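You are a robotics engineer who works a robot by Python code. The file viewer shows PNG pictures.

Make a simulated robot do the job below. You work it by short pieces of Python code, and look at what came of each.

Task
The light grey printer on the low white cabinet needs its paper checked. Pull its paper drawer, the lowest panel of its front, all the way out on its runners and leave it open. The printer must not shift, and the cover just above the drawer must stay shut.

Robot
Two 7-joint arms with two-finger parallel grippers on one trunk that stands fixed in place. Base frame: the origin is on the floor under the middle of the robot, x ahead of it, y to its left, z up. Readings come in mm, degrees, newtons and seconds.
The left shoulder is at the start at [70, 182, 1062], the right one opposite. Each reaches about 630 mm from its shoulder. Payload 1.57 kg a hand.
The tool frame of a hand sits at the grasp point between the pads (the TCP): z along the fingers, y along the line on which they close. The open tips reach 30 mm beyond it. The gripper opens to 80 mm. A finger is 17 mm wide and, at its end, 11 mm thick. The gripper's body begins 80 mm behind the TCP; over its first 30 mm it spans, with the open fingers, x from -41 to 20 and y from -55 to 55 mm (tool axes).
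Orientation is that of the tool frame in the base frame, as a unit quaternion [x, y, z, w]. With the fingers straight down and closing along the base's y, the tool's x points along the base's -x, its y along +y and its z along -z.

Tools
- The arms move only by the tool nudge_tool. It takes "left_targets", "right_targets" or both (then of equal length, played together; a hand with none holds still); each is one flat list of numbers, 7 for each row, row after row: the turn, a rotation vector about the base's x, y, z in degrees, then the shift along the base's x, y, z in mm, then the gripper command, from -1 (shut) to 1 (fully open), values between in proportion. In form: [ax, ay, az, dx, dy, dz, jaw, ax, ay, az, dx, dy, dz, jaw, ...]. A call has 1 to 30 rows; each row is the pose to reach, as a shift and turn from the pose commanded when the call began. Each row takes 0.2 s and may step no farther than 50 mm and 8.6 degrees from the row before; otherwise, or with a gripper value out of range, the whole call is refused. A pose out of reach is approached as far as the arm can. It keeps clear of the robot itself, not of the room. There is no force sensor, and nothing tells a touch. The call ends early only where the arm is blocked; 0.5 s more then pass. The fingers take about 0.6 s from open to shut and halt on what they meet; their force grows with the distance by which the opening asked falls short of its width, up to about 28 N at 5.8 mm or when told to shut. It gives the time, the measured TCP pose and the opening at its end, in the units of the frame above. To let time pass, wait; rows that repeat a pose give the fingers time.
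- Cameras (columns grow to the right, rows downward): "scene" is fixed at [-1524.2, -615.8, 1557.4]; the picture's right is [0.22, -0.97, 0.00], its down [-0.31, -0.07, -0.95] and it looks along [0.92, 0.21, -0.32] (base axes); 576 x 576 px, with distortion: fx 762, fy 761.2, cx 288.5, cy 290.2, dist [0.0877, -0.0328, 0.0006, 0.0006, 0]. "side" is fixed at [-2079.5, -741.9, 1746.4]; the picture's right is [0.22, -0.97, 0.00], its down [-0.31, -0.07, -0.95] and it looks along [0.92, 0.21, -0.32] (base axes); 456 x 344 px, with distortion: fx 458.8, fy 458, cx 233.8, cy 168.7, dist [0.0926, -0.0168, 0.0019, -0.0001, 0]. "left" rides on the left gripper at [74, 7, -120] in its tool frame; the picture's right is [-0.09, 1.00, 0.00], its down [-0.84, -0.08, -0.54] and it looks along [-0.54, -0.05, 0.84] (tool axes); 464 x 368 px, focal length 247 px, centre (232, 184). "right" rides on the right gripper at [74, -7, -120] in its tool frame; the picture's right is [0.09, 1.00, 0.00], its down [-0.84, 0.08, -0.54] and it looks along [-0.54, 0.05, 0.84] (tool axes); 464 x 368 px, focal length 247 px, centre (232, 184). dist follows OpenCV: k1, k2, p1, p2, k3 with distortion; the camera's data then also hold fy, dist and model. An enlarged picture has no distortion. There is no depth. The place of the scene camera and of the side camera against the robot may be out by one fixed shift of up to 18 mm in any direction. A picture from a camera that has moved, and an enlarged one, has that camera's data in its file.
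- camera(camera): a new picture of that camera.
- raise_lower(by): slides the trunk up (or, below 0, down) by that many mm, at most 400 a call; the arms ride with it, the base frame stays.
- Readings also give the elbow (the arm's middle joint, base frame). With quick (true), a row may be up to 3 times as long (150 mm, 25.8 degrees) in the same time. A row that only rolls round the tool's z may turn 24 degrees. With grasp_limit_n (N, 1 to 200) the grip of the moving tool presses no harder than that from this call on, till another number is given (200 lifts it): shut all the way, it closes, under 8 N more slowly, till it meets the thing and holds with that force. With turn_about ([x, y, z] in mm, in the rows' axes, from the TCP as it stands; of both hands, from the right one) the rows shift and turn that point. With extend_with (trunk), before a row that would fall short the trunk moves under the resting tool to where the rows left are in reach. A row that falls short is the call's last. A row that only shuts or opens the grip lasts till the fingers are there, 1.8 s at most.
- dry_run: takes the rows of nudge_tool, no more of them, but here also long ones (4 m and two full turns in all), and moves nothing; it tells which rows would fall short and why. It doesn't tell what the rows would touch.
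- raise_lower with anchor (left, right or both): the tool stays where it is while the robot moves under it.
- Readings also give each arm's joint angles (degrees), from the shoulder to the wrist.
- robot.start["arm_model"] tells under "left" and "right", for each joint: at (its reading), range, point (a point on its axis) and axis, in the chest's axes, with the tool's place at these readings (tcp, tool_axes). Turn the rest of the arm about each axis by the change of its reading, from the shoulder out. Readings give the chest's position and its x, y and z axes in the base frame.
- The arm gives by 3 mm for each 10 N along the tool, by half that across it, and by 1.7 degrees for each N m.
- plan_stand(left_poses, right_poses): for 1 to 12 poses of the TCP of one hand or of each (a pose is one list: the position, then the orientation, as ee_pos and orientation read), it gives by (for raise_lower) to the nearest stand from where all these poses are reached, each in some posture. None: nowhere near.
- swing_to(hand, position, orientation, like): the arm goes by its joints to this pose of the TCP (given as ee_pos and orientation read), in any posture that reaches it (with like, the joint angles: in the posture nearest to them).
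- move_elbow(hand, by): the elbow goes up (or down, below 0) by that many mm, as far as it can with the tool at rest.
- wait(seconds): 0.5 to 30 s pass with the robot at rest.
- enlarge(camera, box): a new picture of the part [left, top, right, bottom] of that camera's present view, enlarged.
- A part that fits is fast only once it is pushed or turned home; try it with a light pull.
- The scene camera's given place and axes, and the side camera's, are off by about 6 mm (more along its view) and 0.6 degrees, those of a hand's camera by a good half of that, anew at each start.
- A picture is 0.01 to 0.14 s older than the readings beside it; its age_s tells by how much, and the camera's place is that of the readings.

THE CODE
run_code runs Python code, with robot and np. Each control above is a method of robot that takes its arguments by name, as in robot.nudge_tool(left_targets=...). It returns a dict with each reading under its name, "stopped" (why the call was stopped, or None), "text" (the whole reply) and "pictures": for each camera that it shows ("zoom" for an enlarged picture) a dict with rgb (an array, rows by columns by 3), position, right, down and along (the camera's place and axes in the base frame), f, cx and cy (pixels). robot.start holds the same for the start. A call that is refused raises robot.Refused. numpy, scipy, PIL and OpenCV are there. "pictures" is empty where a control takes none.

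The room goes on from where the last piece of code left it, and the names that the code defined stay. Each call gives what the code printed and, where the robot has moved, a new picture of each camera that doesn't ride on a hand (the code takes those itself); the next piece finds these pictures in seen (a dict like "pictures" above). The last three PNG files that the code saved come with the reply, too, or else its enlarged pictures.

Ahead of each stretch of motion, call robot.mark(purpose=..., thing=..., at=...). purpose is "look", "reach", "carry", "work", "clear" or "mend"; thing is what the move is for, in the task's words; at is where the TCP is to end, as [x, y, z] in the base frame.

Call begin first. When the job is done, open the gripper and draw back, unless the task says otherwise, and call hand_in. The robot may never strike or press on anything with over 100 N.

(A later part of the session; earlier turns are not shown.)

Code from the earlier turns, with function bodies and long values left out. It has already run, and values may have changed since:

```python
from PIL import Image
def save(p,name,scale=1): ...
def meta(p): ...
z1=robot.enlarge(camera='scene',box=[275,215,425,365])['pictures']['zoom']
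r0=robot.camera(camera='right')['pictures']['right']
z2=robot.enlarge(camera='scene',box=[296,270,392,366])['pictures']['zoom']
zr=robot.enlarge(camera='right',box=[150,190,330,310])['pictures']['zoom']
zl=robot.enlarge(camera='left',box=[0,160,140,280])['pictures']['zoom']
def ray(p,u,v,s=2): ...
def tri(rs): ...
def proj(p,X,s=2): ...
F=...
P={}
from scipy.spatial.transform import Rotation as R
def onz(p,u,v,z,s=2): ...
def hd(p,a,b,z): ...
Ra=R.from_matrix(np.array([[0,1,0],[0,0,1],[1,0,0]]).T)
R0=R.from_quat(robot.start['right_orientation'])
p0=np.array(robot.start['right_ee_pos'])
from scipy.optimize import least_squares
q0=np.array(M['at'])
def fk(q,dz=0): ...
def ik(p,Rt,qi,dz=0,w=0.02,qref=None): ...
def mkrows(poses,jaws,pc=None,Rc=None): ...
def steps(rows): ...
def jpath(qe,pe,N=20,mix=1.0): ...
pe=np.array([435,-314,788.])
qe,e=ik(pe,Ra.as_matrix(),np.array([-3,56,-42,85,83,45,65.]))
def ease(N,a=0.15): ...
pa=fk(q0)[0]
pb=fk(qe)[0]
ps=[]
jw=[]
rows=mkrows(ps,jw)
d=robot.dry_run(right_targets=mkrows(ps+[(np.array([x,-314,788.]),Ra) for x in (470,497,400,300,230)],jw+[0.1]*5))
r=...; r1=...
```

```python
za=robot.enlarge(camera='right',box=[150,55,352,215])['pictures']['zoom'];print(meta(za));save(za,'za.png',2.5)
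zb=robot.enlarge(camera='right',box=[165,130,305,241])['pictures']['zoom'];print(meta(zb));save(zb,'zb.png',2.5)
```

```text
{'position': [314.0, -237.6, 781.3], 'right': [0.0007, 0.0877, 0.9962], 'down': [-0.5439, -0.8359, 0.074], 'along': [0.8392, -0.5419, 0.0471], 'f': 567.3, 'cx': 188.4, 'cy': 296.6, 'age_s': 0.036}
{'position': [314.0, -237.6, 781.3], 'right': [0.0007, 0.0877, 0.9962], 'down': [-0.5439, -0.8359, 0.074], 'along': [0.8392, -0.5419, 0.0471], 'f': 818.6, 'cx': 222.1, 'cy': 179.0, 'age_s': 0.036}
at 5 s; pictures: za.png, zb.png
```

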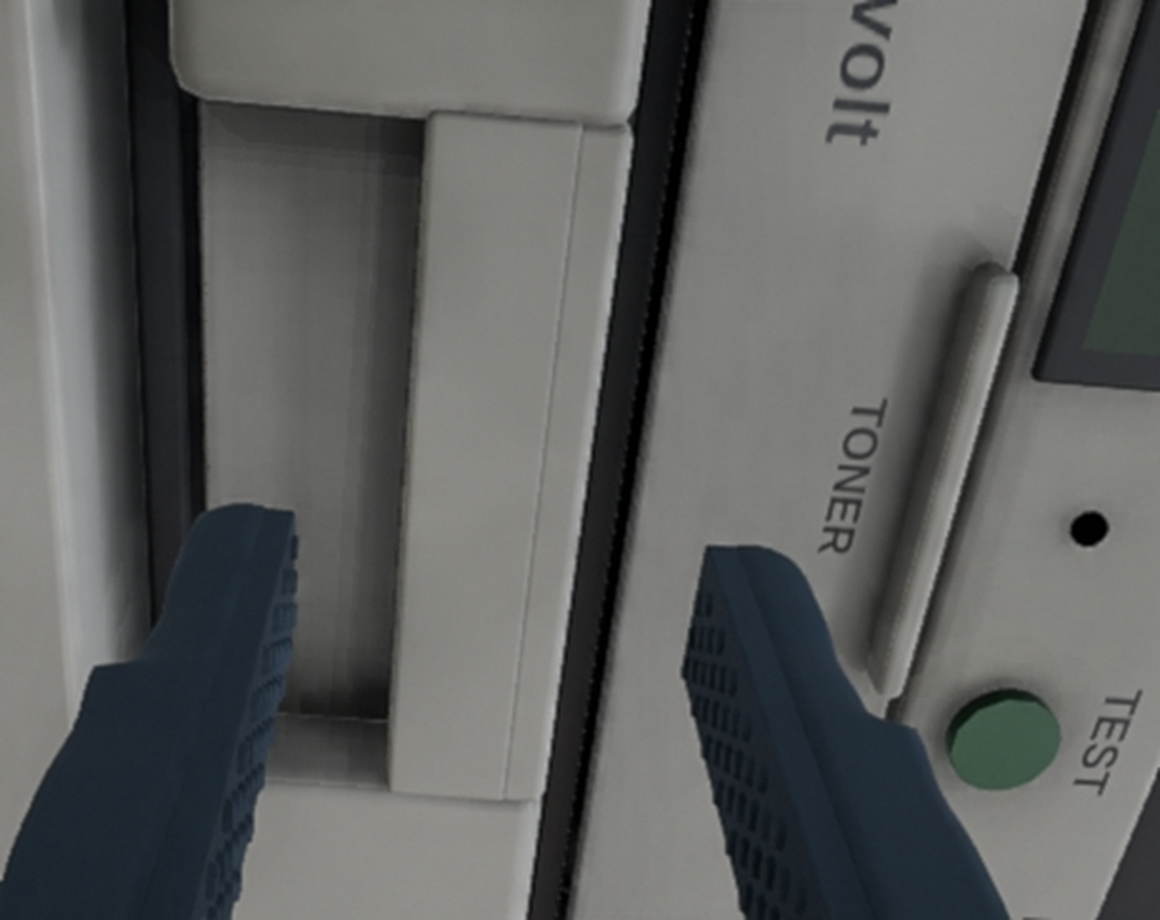

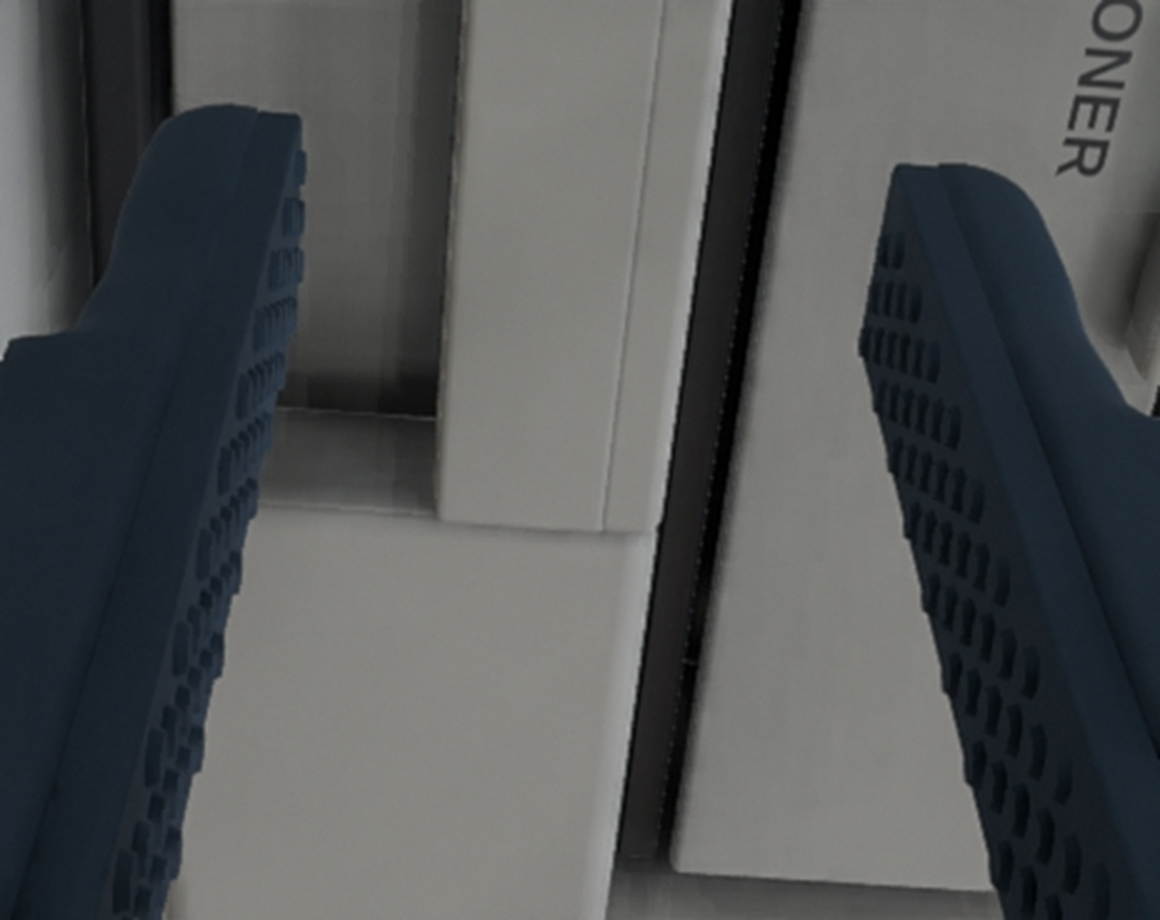

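```python
p1=np.array(r['right_ee_pos']);R1=R.from_quat(r['right_orientation'])
for t in ([8.5,-22.15,30],[8.5,22.15,30],[-8.5,22.15,30]): print(t,proj(za,p1+R1.apply(t),2.5).round())
for t in ([8.5,-40,30],[8.5,40,30],[-8.5,40,30],[-8.5,-40,30]): print(t,proj(r0,p0+R0.apply(t),2).round())
G={'led':(1089,528),'test':(1004,745),'lipBR':(389,791),'lipBL':(428,114),'lipTR':(543,799),'lipTL':(631,126),'disp_BR':(1033,378),'tabL':(1003,277),'tabR':(888,697)}
G2={'tonBR':(493,470),'drTR':(474,495),'recBL':(362,141),'disp_TR':(734,247)}
obs=[]
for k,v in F.items():
    if k in ('doorgap','lipTRback','lipTLback'): continue
    for c,p,uv in zip('SRL',[z2,zr,zl],v):
        if uv: obs.append((k,c,p,uv,2))
for k,uv in G.items(): obs.append((k,'R',za,uv,2.5))
for k,uv in G2.items(): obs.append((k,'R',r1,uv,2))
keys=sorted(set(o[0] for o in obs))
def adj(p,x):
    B=np.array([p['right'],p['down'],p['along']]).T
    B2=B@R.from_rotvec(x[3:6],degrees=True).as_matrix()
    q={k:v for k,v in p.items() if k!='rgb'};q['position']=np.array(p['position'])+B@x[:3];q['right'],q['down'],q['along']=B2.T
    return q
def res(x,usef=True):
    C={'S':x[0:6],'R':x[6:12],'L':x[12:18]};X=x[18:].reshape(-1,3);o=[]
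    for k,c,p,uv,s in obs:
        a,d=ray(adj(p,C[c]),*uv,s);o+=list(np.cross(X[keys.index(k)]-a,d)/1.2)
    o+=list(x[0:3]/12)+list(x[3:6]/.5)+list(x[6:9]/2.5)+list(x[9:12]/.3)+list(x[12:15]/2.5)+list(x[15:18]/.3)
    if usef:
        for t,uv in (([8.5,-22.15,30],(292,513)),([8.5,22.15,30],(707,547)),([-8.5,22.15,30],(684,675))):
            a,d=ray(adj(za,C['R']),*uv,2.5);o+=list(np.cross(p1+R1.apply(t)-a,d)/1.0)
    return np.array(o)
for usef in (False,True):
    s=least_squares(res,np.r_[np.zeros(18),np.ravel([P[k] for k in keys])],args=(usef,))
    print(usef,s.cost,s.x[:18].round(2));XX=dict(zip(keys,s.x[18:].reshape(-1,3)))
    for k in keys: print('  ',k,XX[k].round(1))
CR=s.x[6:12]
def onax(p,u,v,ax,val,s=2):
    o,d=ray(p,u,v,s);return o+d*(val-o[ax])/d[ax]
zaa=adj(za,CR)
print('recess back corner',onax(zaa,335,718,1,XX['lipBR'][1],2.5),'front',onax(zaa,335,784,1,XX['lipBR'][1],2.5))
```

```text
[8.5, -22.15, 30] [290. 498.]
[8.5, 22.15, 30] [679. 532.]
[-8.5, 22.15, 30] [654. 661.]
[8.5, -40, 30] [341. 275.]
[8.5, 40, 30] [585. 296.]
[-8.5, 40, 30] [574. 341.]
[-8.5, -40, 30] [343. 322.]
False 11.944558669116287 [ 2.34 -2.15  2.93  0.09  0.16  0.09 -0.97 -1.95  2.36  0.16 -0.12  0.18  0.11  0.   -2.7   0.08 -0.36 -0.1 ]
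   disp_BR [ 526.5 -300.1  870.7]
   disp_TR [ 527.1 -299.5  903.7]
   drBL [ 507.  -194.6  747.8]
   drBR [ 507.9 -442.5  748.2]
   drTL [ 509.6 -193.6  800.4]
   drTR [ 508.4 -442.8  801.8]
   led [ 527.  -323.2  887.1]
   lipBL [ 506.4 -267.7  777.9]
   lipBR [ 506.7 -369.3  778.2]
   lipTL [ 507.1 -267.3  801.3]
   lipTR [ 506.7 -369.3  801.9]
   power [ 525.5 -417.8  884.5]
   recBL [ 508.9 -267.   746.7]
   recBR [ 506.4 -369.8  748.7]
   tabL [ 521.8 -284.   859.8]
   tabR [ 521.8 -353.   860.4]
   test [ 525.3 -363.3  884.4]
   tonBL [ 526.1 -194.7  816. ]
   tonBR [ 528.9 -442.5  814.3]
   tonTL [ 527.6 -194.4  863.9]
   tonTR [ 528.5 -442.   864. ]
True 13.673128594845288 [ 2.66 -2.07  3.42  0.08  0.18  0.08 -1.74 -1.83  3.63  0.14 -0.15  0.2  -0.27  0.13 -2.27  0.06 -0.35 -0.1 ]
   disp_BR [ 527.5 -301.   869.9]
   disp_TR [ 528.1 -300.5  902.9]
   drBL [ 508.1 -195.5  746.9]
   drBR [ 508.8 -443.5  747.4]
   drTL [ 510.7 -194.5  799.5]
   drTR [ 509.4 -443.7  801. ]
   led [ 527.9 -324.2  886.3]
   lipBL [ 507.4 -268.6  777.1]
   lipBR [ 507.6 -370.3  777.3]
   lipTL [ 508.1 -268.2  800.4]
   lipTR [ 507.6 -370.2  801.1]
   power [ 526.3 -418.8  883.7]
   recBL [ 509.9 -267.9  745.8]
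   recBR [ 507.3 -370.8  747.8]
   tabL [ 522.7 -284.9  859. ]
   tabR [ 522.8 -353.9  859.6]
   test [ 526.3 -364.3  883.7]
   tonBL [ 527.2 -195.6  815.1]
   tonBR [ 529.8 -443.5  813.5]
   tonTL [ 528.7 -195.4  863.1]
   tonTR [ 529.4 -443.   863.3]
recess back corner [ 528.27298488 -370.27266272  766.48727955] front [ 508.15362357 -370.27266272  768.13809491]
at 5 s; pictures: none, as the robot has not moved
```

```python
tg=np.array([493.0,-318.5,789.0]);dl=tg-p1
rows=[]
for s_ in ease(8,0.3): rows+=[0,0,0,dl[0]*s_,dl[1]*min(1,s_*1.5),dl[2]*min(1,s_*1.5),0.1]
robot.mark(purpose='reach',thing="the printer's paper drawer",at=tg.tolist())
r=robot.nudge_tool(right_targets=[float(a) for a in rows]);print(r['text'])
r2=robot.camera(camera='right')['pictures']['right'];save(r2,'r2.png',2)
zc=robot.enlarge(camera='right',box=[160,100,320,227])['pictures']['zoom'];print(meta(zc));save(zc,'zc.png',2.5)
```

```text
t: 7.2
left_ee_pos: [330.9, -13.3, 1058.2]
left_orientation: [-0.001, 1.0, 0.001, -0.001]
left_finger_gap: 80.0
left_joint angles: [119.7, -2.0, -73.8, 62.3, 111.6, -115.5, 73.6]
left_elbow: [256.3, 151.6, 1177.4]
right_ee_pos: [494.2, -320.3, 788.7]
right_orientation: [0.501, 0.498, 0.501, 0.499]
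right_finger_gap: 44.3
right_joint angles: [23.7, 53.0, -65.4, 69.5, 89.3, 44.5, 70.7]
right_elbow: [138.8, -340.3, 931.7]
right joints allow a turn about the tool's z of: [100.0, -240.0]
trunk travel left (down, up): [-700.0, 240.0]
chest position: [1.9, -2.6, 1062.4]
chest axes: [[1.0, 0.0, -0.0025], [0.0, 1.0, 0.0017], [0.0025, -0.0017, 1.0]]
{'position': [374.2, -245.8, 782.5], 'right': [0.0005, 0.0888, 0.9961], 'down': [-0.5445, -0.8354, 0.0748], 'along': [0.8387, -0.5425, 0.0479], 'f': 715.7, 'cx': 208.8, 'cy': 243.4, 'age_s': 0.028}
at 7 s; pictures: scene, side, r2.png, zc.png
```

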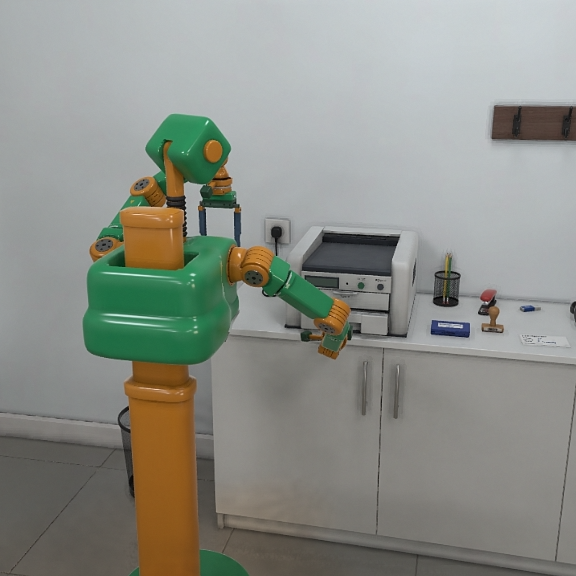

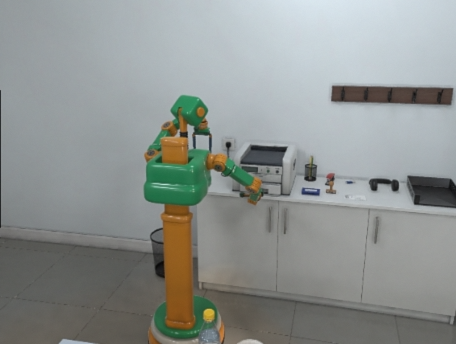

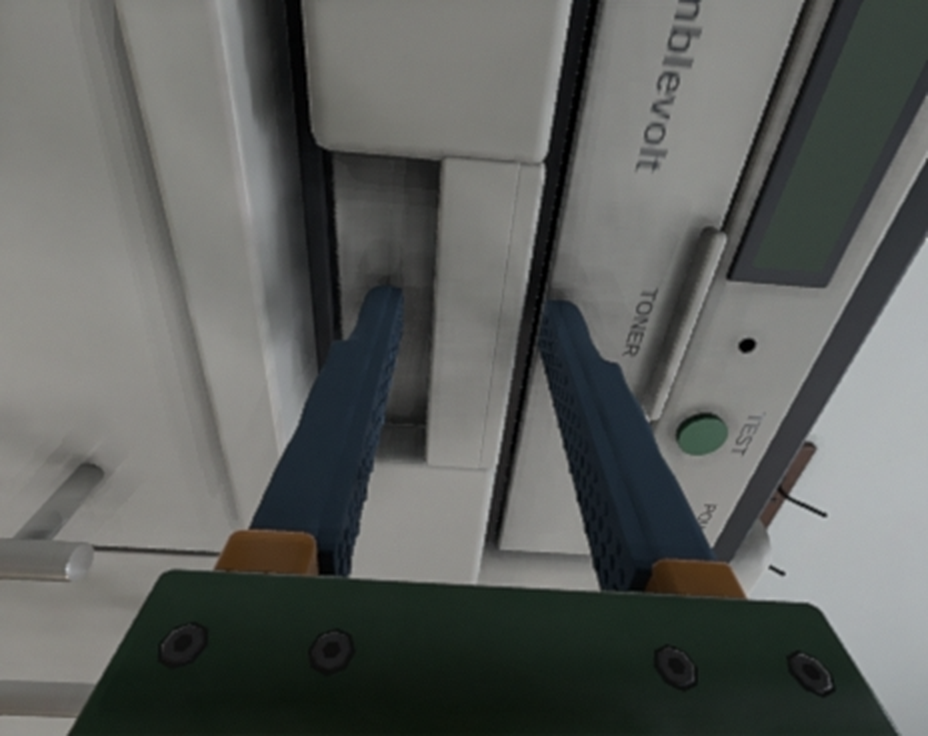

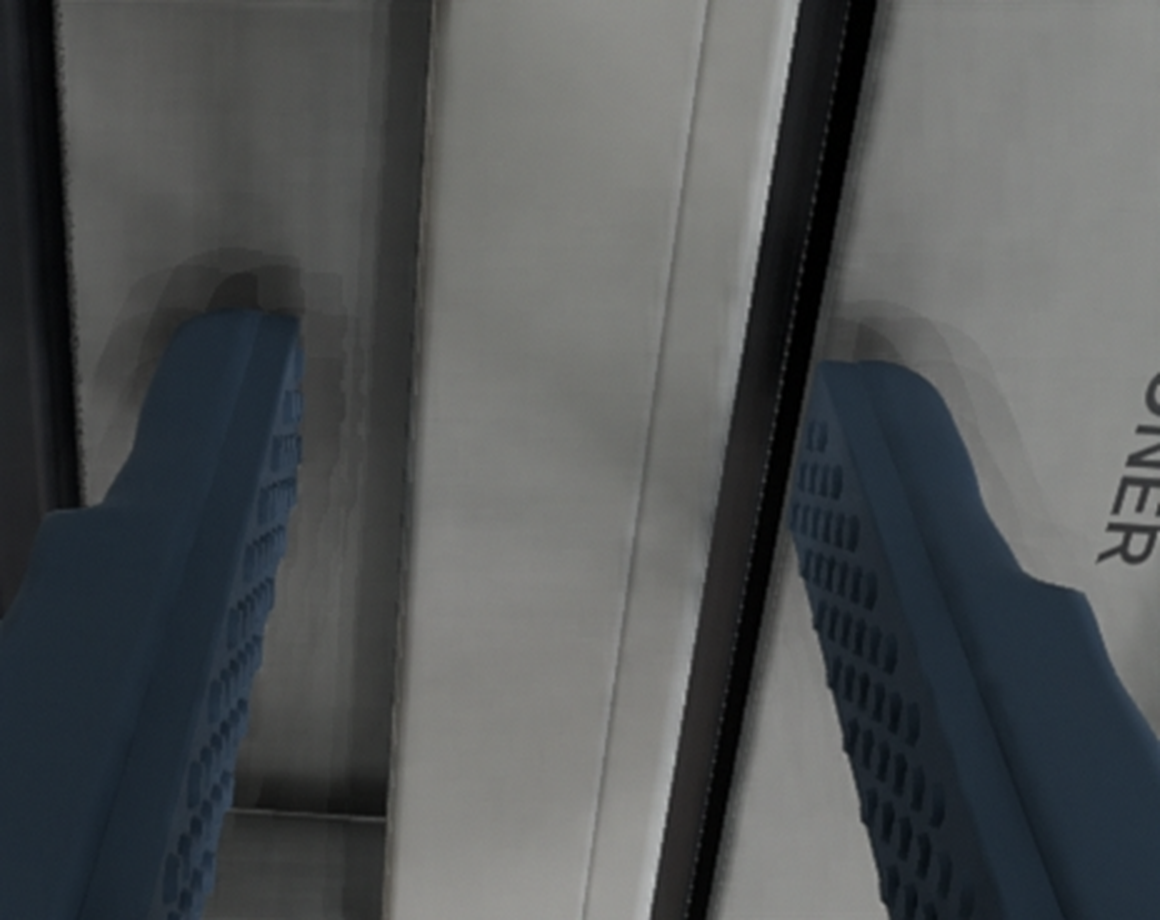

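```python
ref_s=robot.enlarge(camera='scene',box=[275,215,425,365])['pictures']['zoom']
ref_l=robot.enlarge(camera='left',box=[0,100,240,290])['pictures']['zoom']
pg=np.array(r['right_ee_pos'])
robot.mark(purpose='reach',thing="the printer's paper drawer",at=pg.tolist())
r=robot.nudge_tool(right_targets=[0,0,0,0,0,0,-1],grasp_limit_n=18);print(r['t'],r['right_ee_pos'],r['right_orientation'],r['right_finger_gap'],r['stopped'])
zg=robot.enlarge(camera='right',box=[160,100,320,227])['pictures']['zoom'];save(zg,'zg.png',2)
pg=np.array(r['right_ee_pos']);pulled=0
if 18<r['right_finger_gap']<28:
    robot.mark(purpose='work',thing="the printer's paper drawer",at=(pg+[-75,0,0]).tolist())
    rows=[]
    for s_ in ease(9,0.35): rows+=[0,0,0,-75*s_,0,0,-1]
    r=robot.nudge_tool(right_targets=[float(a) for a in rows]);print(r['text']);pulled=75
    r3=robot.camera(camera='right')['pictures']['right'];save(r3,'r3.png',2)
    zl2=robot.enlarge(camera='left',box=[0,100,240,290])['pictures']['zoom'];save(zl2,'zl2.png',2)
```

```text
8.5 [492.9, -321.0, 788.8] [0.5, 0.5, 0.499, 0.5] 25.5 None
t: 10.6
left_ee_pos: [330.9, -13.5, 1058.2]
left_orientation: [-0.001, 1.0, 0.001, -0.002]
left_finger_gap: 80.0
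left_joint angles: [119.7, -2.0, -73.8, 62.3, 111.6, -115.5, 73.6]
left_elbow: [256.3, 151.6, 1177.4]
right_ee_pos: [420.1, -318.9, 789.8]
right_orientation: [0.5, 0.499, 0.5, 0.501]
right_finger_gap: 25.6
right_joint angles: [8.4, 64.0, -64.2, 87.8, 93.0, 56.9, 64.4]
right_elbow: [97.4, -370.8, 948.8]
right joints allow a turn about the tool's z of: [100.0, -230.0]
trunk travel left (down, up): [-700.0, 240.0]
chest position: [2.0, -2.6, 1062.4]
chest axes: [[1.0, -0.0001, -0.0026], [0.0001, 1.0, 0.0017], [0.0026, -0.0017, 1.0]]
at 11 s; pictures: scene, side, zg.png, r3.png, zl2.png
```

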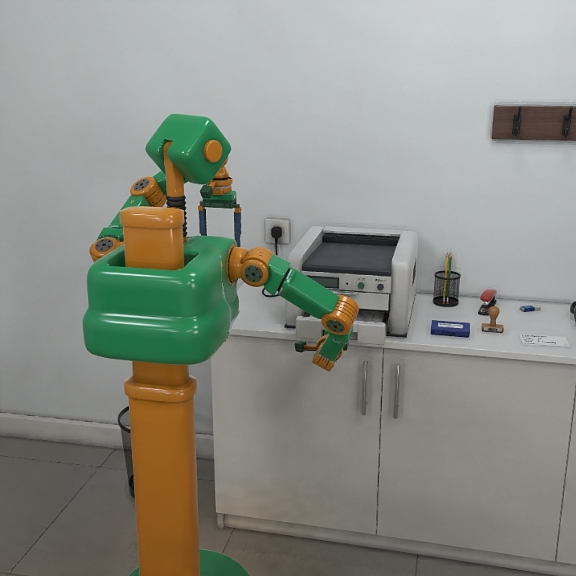

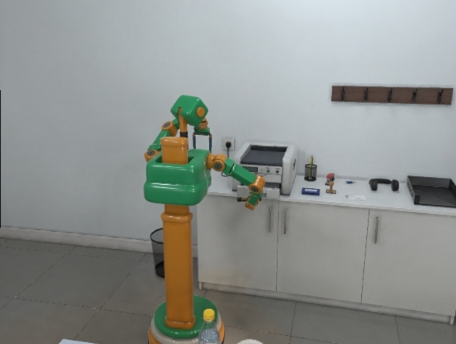

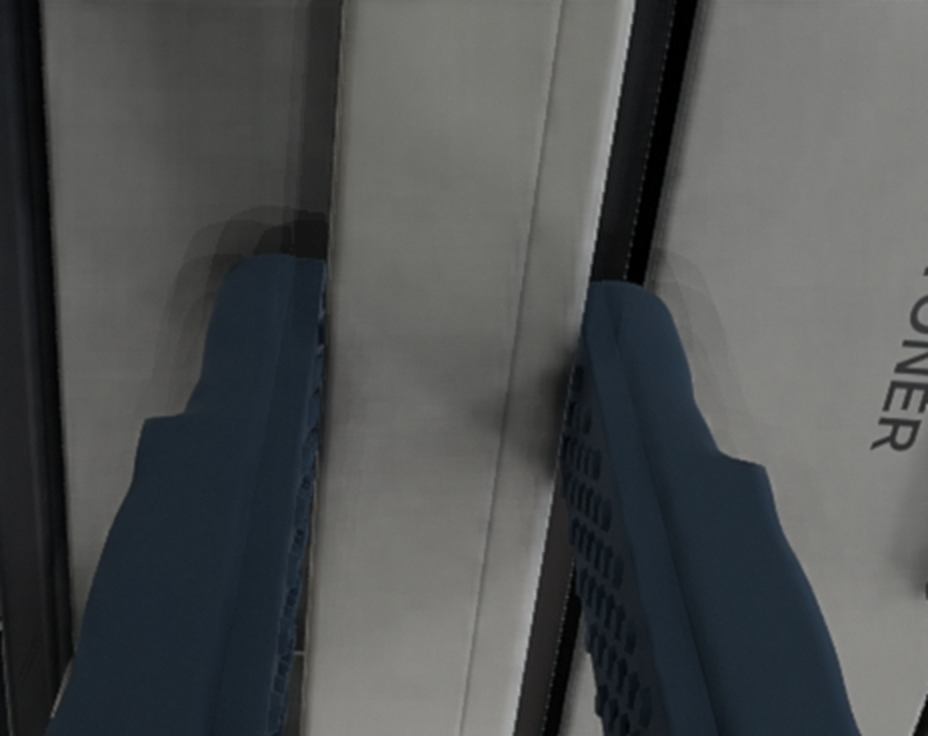

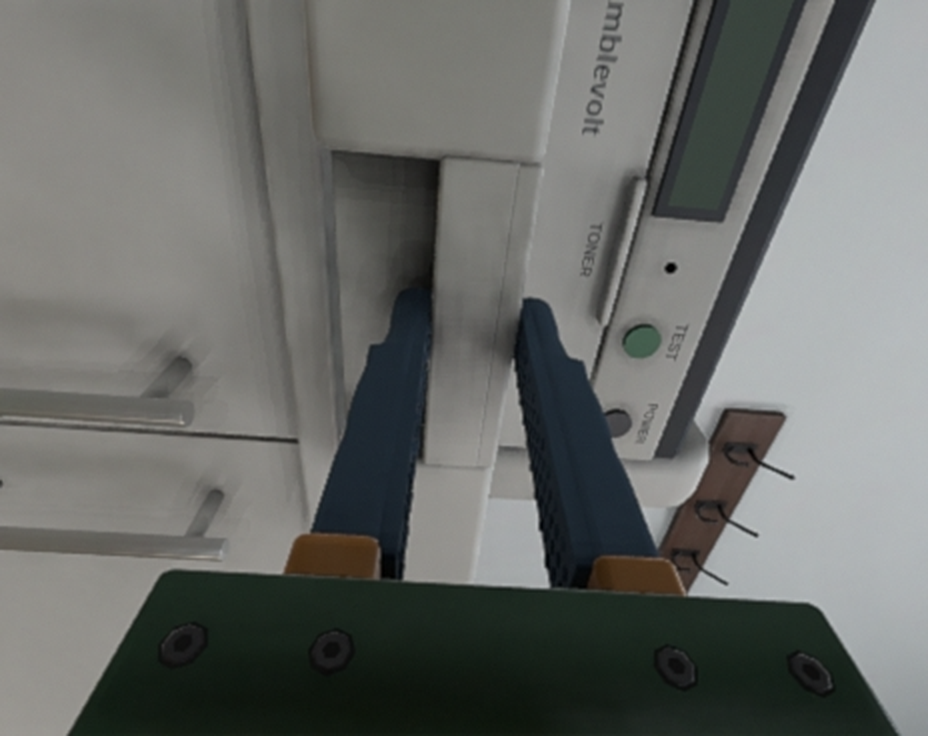

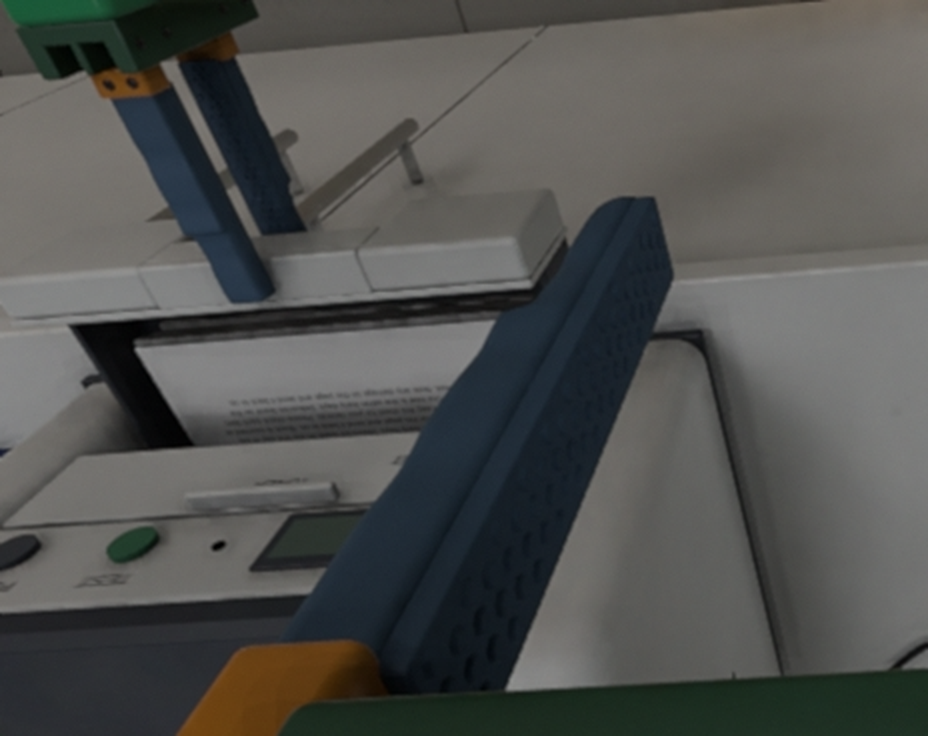

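```python
import cv2
print('base corners',[onz(z1,u,v,742,1).round() for u,v in ((38,430),(503,466),(538,310))])
def gray(p): return cv2.cvtColor(np.asarray(p['rgb']).astype('uint8'),cv2.COLOR_RGB2GRAY).astype('float32')
def ortho(p,z,x0,x1,y0,y1,k=3,pose=None):
    q=dict(p)
    if pose is not None:
        for kk in ('position','right','down','along'): q[kk]=pose[kk]
    xs=np.arange(x0,x1,1/k);ys=np.arange(y0,y1,1/k)
    X,Y=np.meshgrid(xs,ys,indexing='ij');D=np.stack([X,Y,np.full_like(X,z)],-1)-np.array(q['position'])
    w=D@np.array(q['along']);u=q['cx']+q['f']*(D@np.array(q['right']))/w;v=q['cy']+q['f']*(D@np.array(q['down']))/w
    return cv2.remap(gray(p),u.astype('float32'),v.astype('float32'),cv2.INTER_CUBIC)
def match(img,t):
    m=cv2.matchTemplate(img,t,cv2.TM_CCOEFF_NORMED);_,mx,_,(x,y)=cv2.minMaxLoc(m)
    def sp(a,b,c): return 0.5*(a-c)/(a-2*b+c) if (a-2*b+c)!=0 else 0
    dx=sp(*m[y,x-1:x+2]) if 0<x<m.shape[1]-1 else 0; dy=sp(*m[y-1:y+2,x]) if 0<y<m.shape[0]-1 else 0
    return x+dx,y+dy,mx
LB=[0,30,240,220]
def lview(): return robot.enlarge(camera='left',box=LB)['pictures']['zoom']
RB=[170,50,310,161]
def rview(): return robot.enlarge(camera='right',box=RB)['pictures']['zoom']
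def sview(): return robot.enlarge(camera='scene',box=[275,215,425,365])['pictures']['zoom']
L75=lview();R75=rview()
o=ortho(L75,801,230,560,-450,-150,pose=ref_l);Image.fromarray(np.clip(o*1.5,0,255).astype('uint8')).save('o.png');save(R75,'R75.png',2)
def pshift(S):
    a=gray(ref_s);b=gray(S);out=[]
    for (x0,y0,x1,y1) in ((385,240,440,295),(455,400,520,475),(440,50,555,110)):
        x,y,m=match(b[y0-15:y1+15,x0-15:x1+15],a[y0:y1,x0:x1]);out.append((round(x-15,1),round(y-15,1)))
    return np.array(out).round(1).tolist()
S=sview();print(pshift(S));save(S,'S.png',1.5)
```

```text
base corners [array([ 502., -138.,  742.]), array([ 508., -490.,  742.]), array([ 871., -490.,  742.])]
[[-0.0, -0.0], [-0.0, 0.0], [-0.0, 0.0]]
at 11 s; pictures: o.png, R75.png, S.png
```

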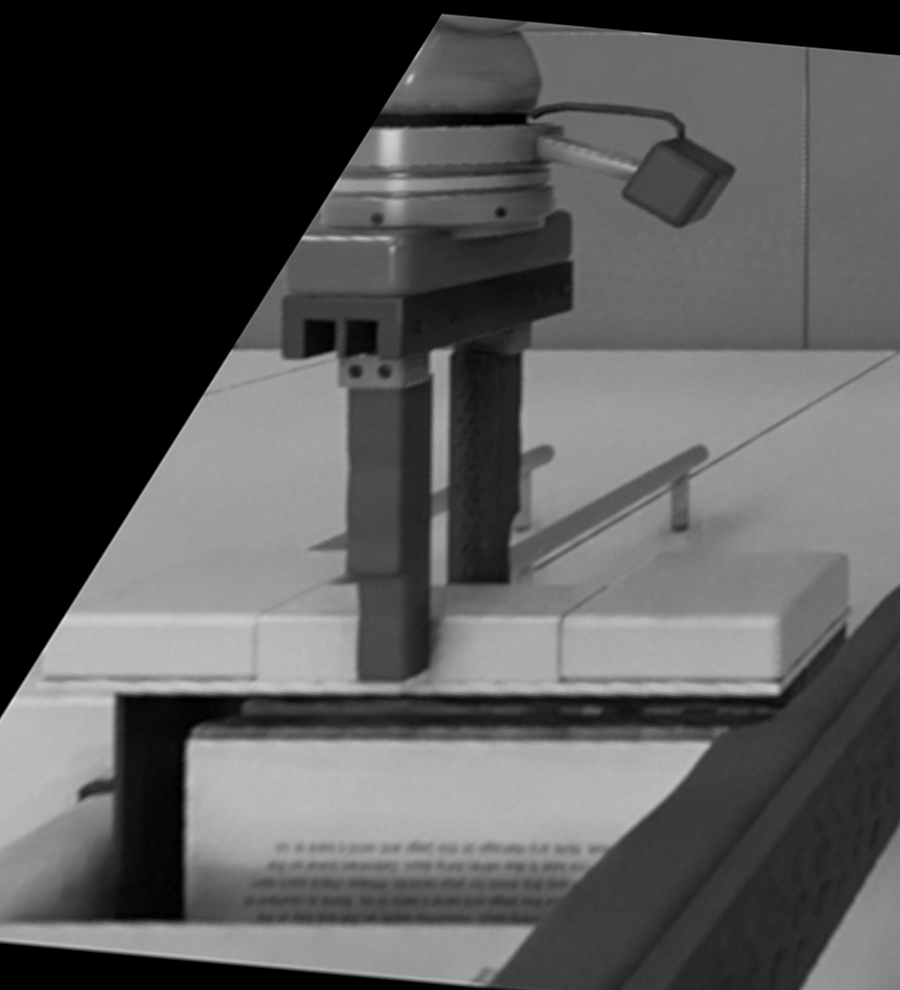

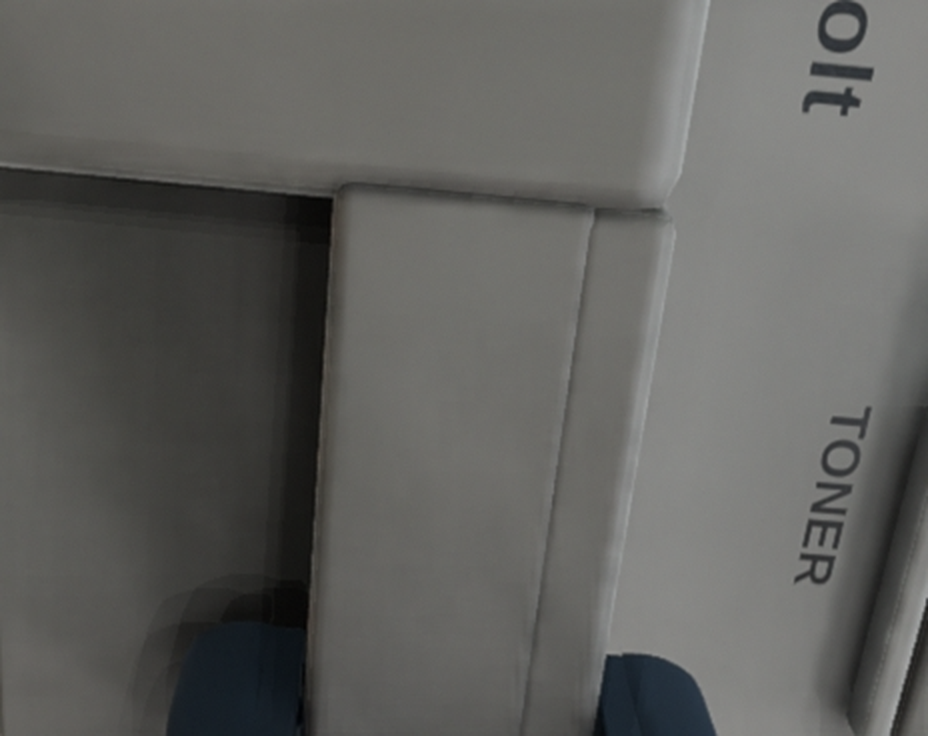

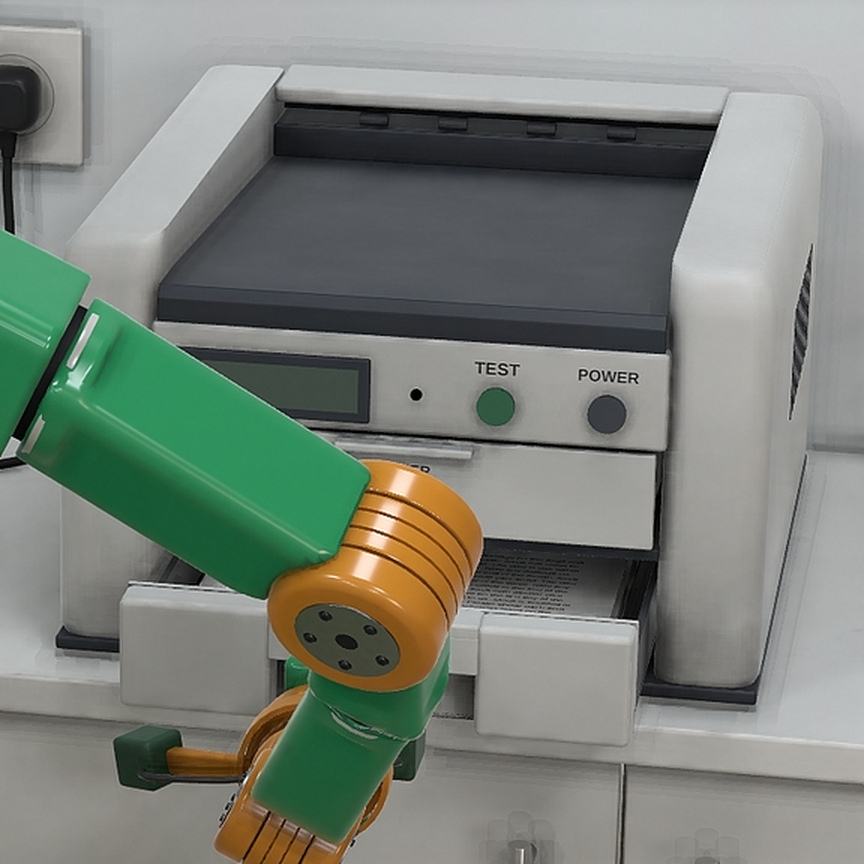

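```python
T=ortho(L75,801,230,560,-450,-150,pose=ref_l)[608:700,540:785].copy()
def travel(L):
    o=ortho(L,801,200,500,-290,-170,pose=ref_l)
    x,y,m=match(o,T);return 75+((230+608/3)-(200+y/3)),(-290+x/3)-(-450+540/3),m
TR=gray(R75)[70:125,130:310].copy()
def slip(Rv):
    x,y,m=match(gray(Rv)[20:175,100:340],TR);return round(x-30,1),round(y-50,1),round(m,2)
print(travel(L75),slip(R75))
last=75.0
def pull(d,n,lim=10):
    global pulled,r,last,Lv,Rv
    rows=[]
    for s_ in ease(n,0.3): rows+=[0,0,0,-d*s_,0,0,-1]
    r=robot.nudge_tool(right_targets=[float(a) for a in rows],grasp_limit_n=lim);pulled+=d
    Lv=lview();Rv=rview();t=travel(Lv);adv=t[0]-last;last=t[0];sl=slip(Rv)
    print('cmd',pulled,'tcp',r['right_ee_pos'],'gap',r['right_finger_gap'],'travel',np.round(t,2),'adv',round(adv,1),'slip',sl,'printer',pshift(sview()),r['stopped'],r['t'])
    return adv>d-3.5 and r['stopped'] is None and abs(sl[1])<2.5 and t[2]>0.6
robot.mark(purpose='work',thing="the printer's paper drawer",at=(pg+[-200,0,0]).tolist())
ok=pull(35,5)
while ok and pulled<235: ok=pull(18,3)
save(Lv,'Lv.png',2);save(Rv,'Rv.png',2);save(sview(),'S.png',1.5)
```

```text
(np.float32(74.987274), np.float32(-0.00064086914), 0.9999944567680359) (np.float32(-0.0), np.float32(0.0), 1.0)
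cmd 110 tcp [384.9, -320.4, 789.4] gap 25.6 travel [109.82  -0.05   0.98] adv 34.8 slip (np.float32(-0.0), np.float32(0.1), 0.99) printer [[0.0, -0.0], [-0.0, 0.0], [-0.0, 0.0]] None 12.0
cmd 128 tcp [367.8, -319.9, 789.0] gap 25.6 travel [127.78   0.26   0.98] adv 18.0 slip (np.float32(-0.0), np.float32(0.1), 1.0) printer [[0.0, -0.0], [-0.0, 0.0], [-0.0, 0.0]] None 12.9
cmd 146 tcp [348.3, -320.8, 790.0] gap 25.6 travel [145.96   0.09   0.98] adv 18.2 slip (np.float32(0.0), np.float32(0.1), 0.99) printer [[0.0, -0.0], [-0.0, 0.0], [-0.0, 0.0]] None 13.9
cmd 164 tcp [331.5, -319.6, 789.0] gap 25.6 travel [163.91   0.31   0.98] adv 18.0 slip (np.float32(-0.0), np.float32(0.1), 1.0) printer [[0.0, -0.0], [-0.0, 0.0], [-0.0, 0.0]] None 14.9
cmd 182 tcp [312.5, -319.3, 789.0] gap 25.6 travel [181.05   0.39   0.98] adv 17.1 slip (np.float32(0.0), np.float32(0.1), 0.99) printer [[0.0, -0.0], [-0.0, -0.0], [-0.0, 0.0]] None 15.8
cmd 200 tcp [294.6, -319.6, 789.0] gap 25.6 travel [199.41   0.46   0.97] adv 18.4 slip (np.float32(0.1), np.float32(0.0), 0.99) printer [[0.0, -0.0], [-0.0, -0.0], [-0.0, 0.0]] None 16.7
cmd 218 tcp [277.0, -320.3, 789.9] gap 25.6 travel [216.92   0.74   0.96] adv 17.5 slip (np.float32(0.1), np.float32(-0.0), 0.99) printer [[0.0, -0.0], [-0.0, -0.0], [-0.0, 0.0]] None 17.6
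cmd 236 tcp [258.6, -319.8, 789.0] gap 25.6 travel [234.69   0.79   0.96] adv 17.8 slip (np.float32(0.0), np.float32(-0.1), 0.99) printer [[0.0, -0.0], [0.0, -0.0], [-0.0, 0.0]] None 18.6
at 19 s; pictures: scene, side, Lv.png, Rv.png, S.png
```

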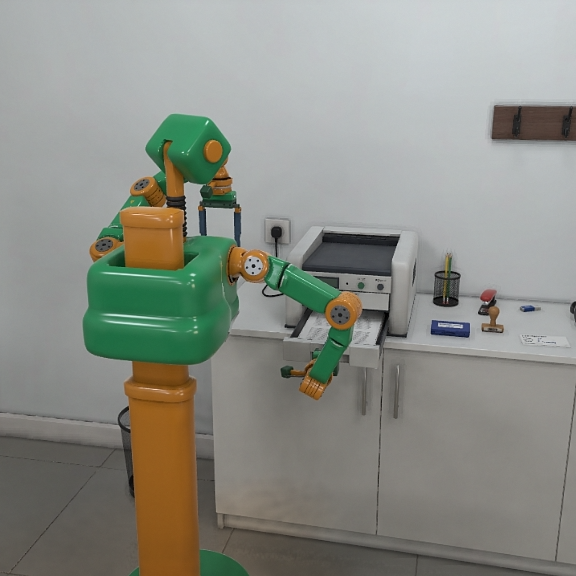

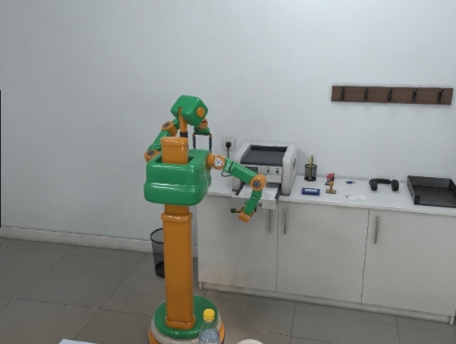

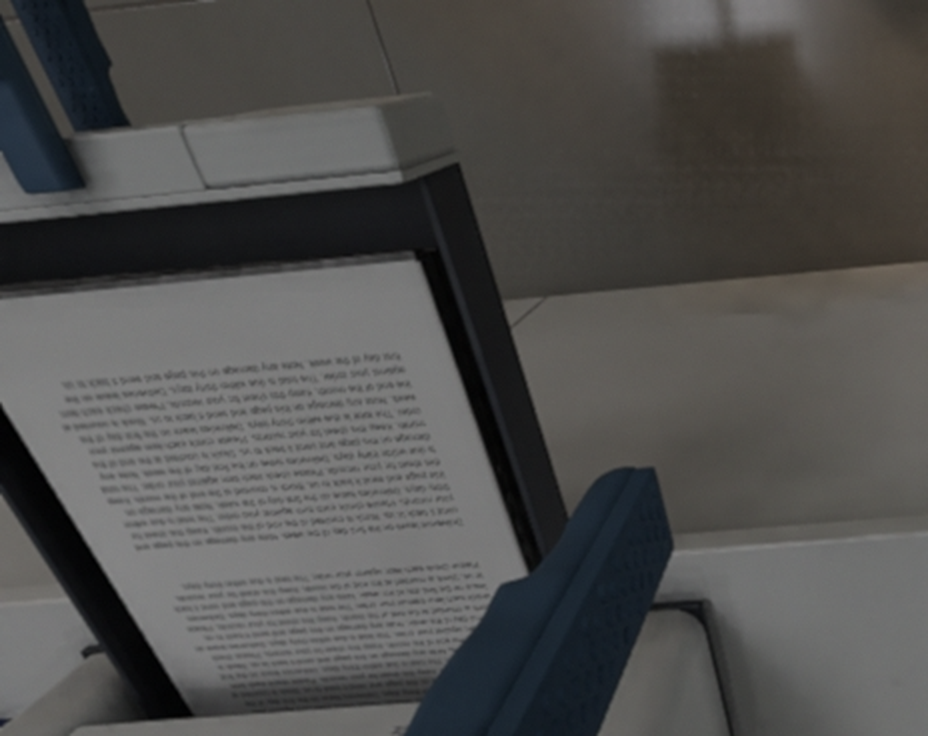

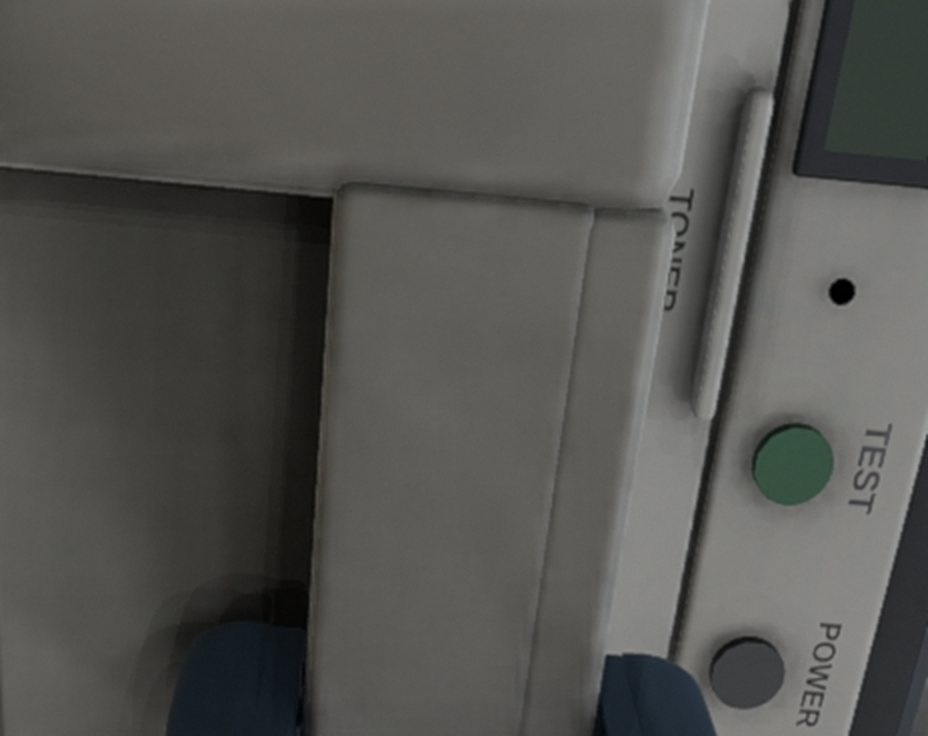

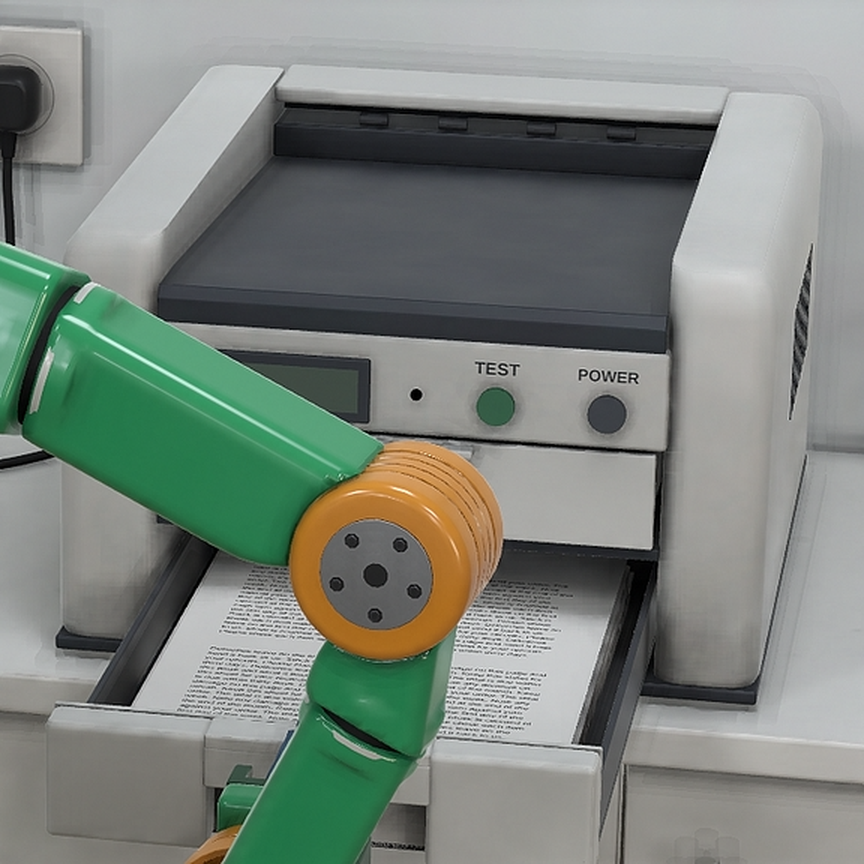

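```python
print(r['right_joint angles'],r['right_elbow'])
d=robot.dry_run(right_targets=[float(a) for x in (20,40,60,80,100,120) for a in (0,0,0,-x,0,0,-1)]);print(d['text'])
LB=[0,0,240,190]
def travel(L):
    o=ortho(L,801,150,400,-290,-170,pose=ref_l)
    x,y,m=match(o,T);return 75+((230+608/3)-(150+y/3)),(-290+x/3)-(-450+540/3),m
print(travel(lview()))
if d['text'].startswith('every') or 'row 1' not in d['text']:
    robot.mark(purpose='work',thing="the printer's paper drawer",at=(pg+[-270,0,0]).tolist())
    ok=True
    while ok and pulled<280: ok=pull(15,3)
    print(r['right_joint angles'],r['right_elbow'])
    save(Lv,'Lv.png',2);save(Rv,'Rv.png',2);save(sview(),'S.png',1.5)
```

```text
[-19.0, 73.1, -72.7, 99.6, 84.5, 90.4, 64.2] [49.6, -386.0, 980.7]
every row is in reach
(np.float32(234.64767), np.float32(0.7923584), 0.9611205458641052)
cmd 251 tcp [244.6, -321.0, 788.8] gap 25.6 travel [249.34   0.88   0.95] adv 14.6 slip (np.float32(-0.0), np.float32(-0.1), 0.99) printer [[0.0, -0.0], [-0.0, -0.0], [-0.0, 0.0]] None 19.6
cmd 266 tcp [229.4, -320.6, 788.6] gap 25.6 travel [264.04   1.43   0.94] adv 14.7 slip (np.float32(-0.0), np.float32(-0.3), 0.99) printer [[0.0, -0.0], [-0.0, -0.0], [-0.0, 0.0]] None 20.4
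cmd 281 tcp [213.9, -320.0, 790.4] gap 25.6 travel [278.42   1.17   0.94] adv 14.4 slip (np.float32(-0.1), np.float32(-0.4), 0.99) printer [[0.0, -0.0], [-0.0, -0.0], [-0.0, 0.0]] None 21.4
[-22.0, 71.8, -80.0, 97.2, 81.9, 100.3, 64.4] [40.2, -384.6, 977.4]
at 21 s; pictures: scene, side, Lv.png, Rv.png, S.png
```

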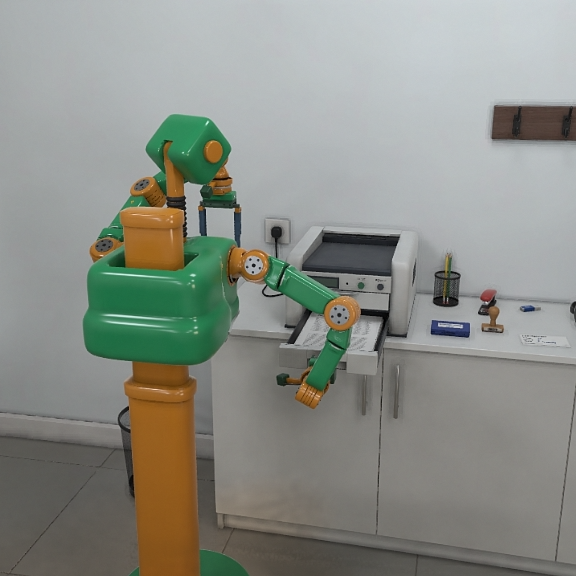

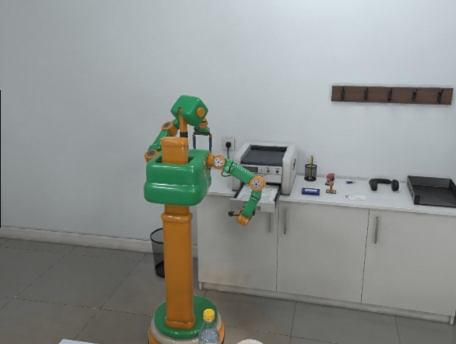

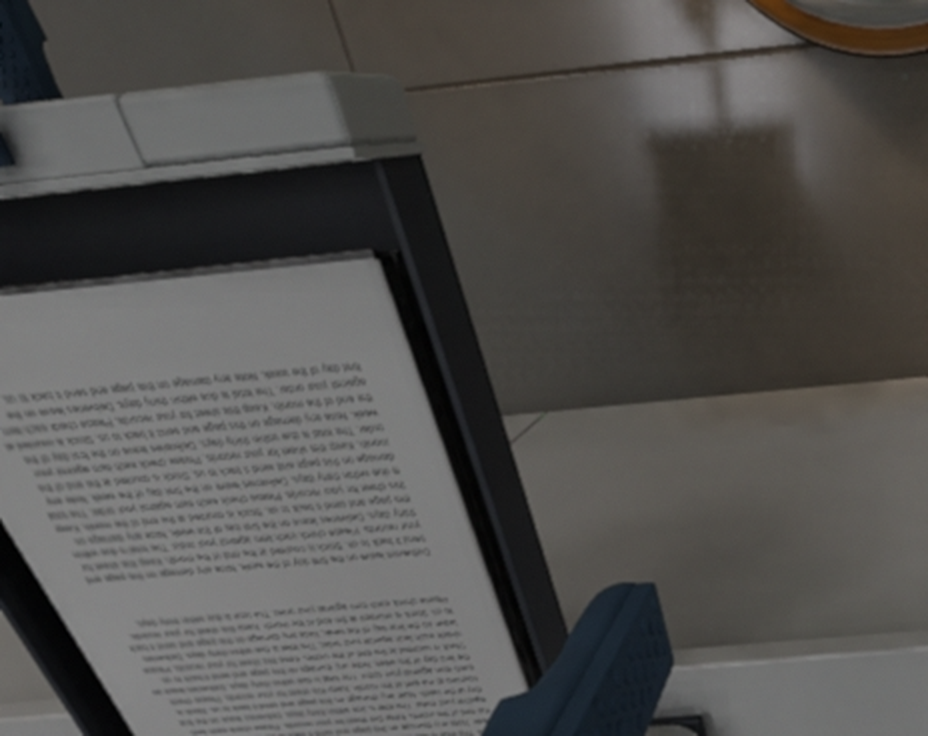

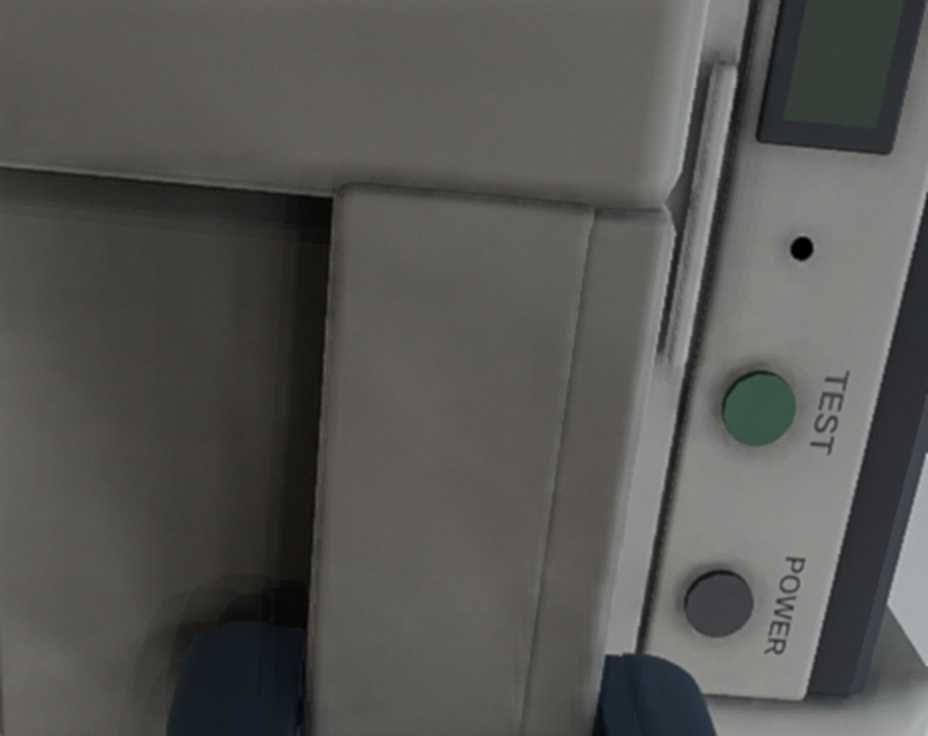

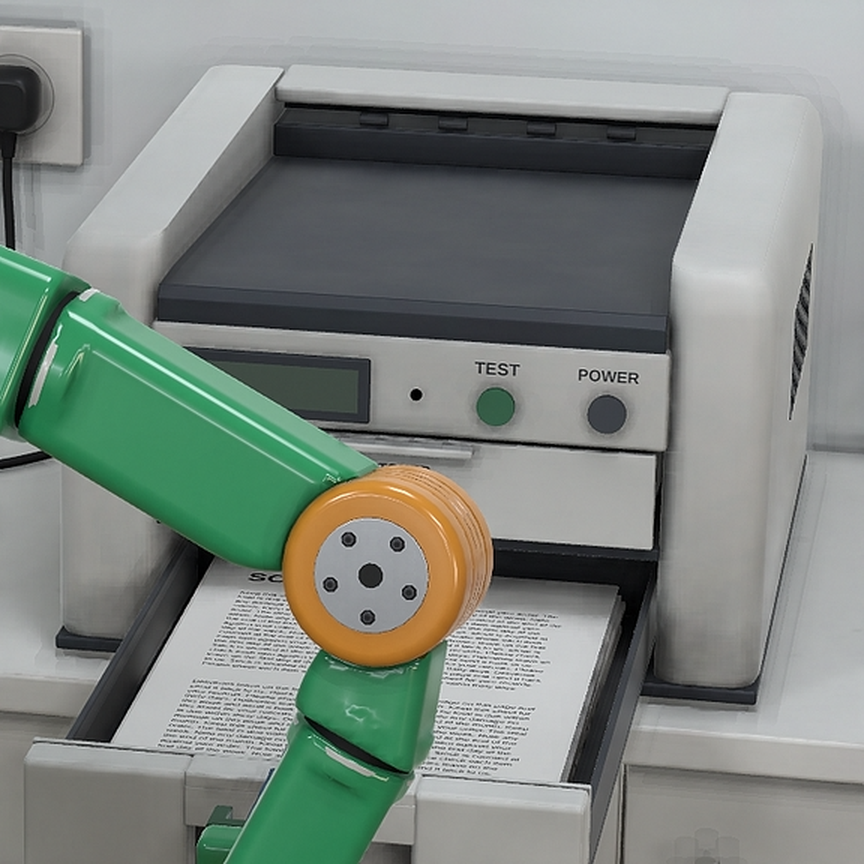

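```python
def saveb(p,name,scale=2,g=0.55):
    a=(255*(np.asarray(p['rgb'])/255.)**g).astype('uint8');im=Image.fromarray(a);im.resize((int(im.width*scale),int(im.height*scale)),Image.LANCZOS).save(name)
a1=robot.enlarge(camera='scene',box=[330,295,410,375])['pictures']['zoom'];saveb(a1,'a1.png',1.8)
a2=robot.enlarge(camera='left',box=[0,110,180,253])['pictures']['zoom'];saveb(a2,'a2.png',2.2)
a3=robot.enlarge(camera='scene',box=[270,295,350,375])['pictures']['zoom'];saveb(a3,'a3.png',1.8)
```

```text
at 21 s; pictures: a1.png, a2.png, a3.png
```

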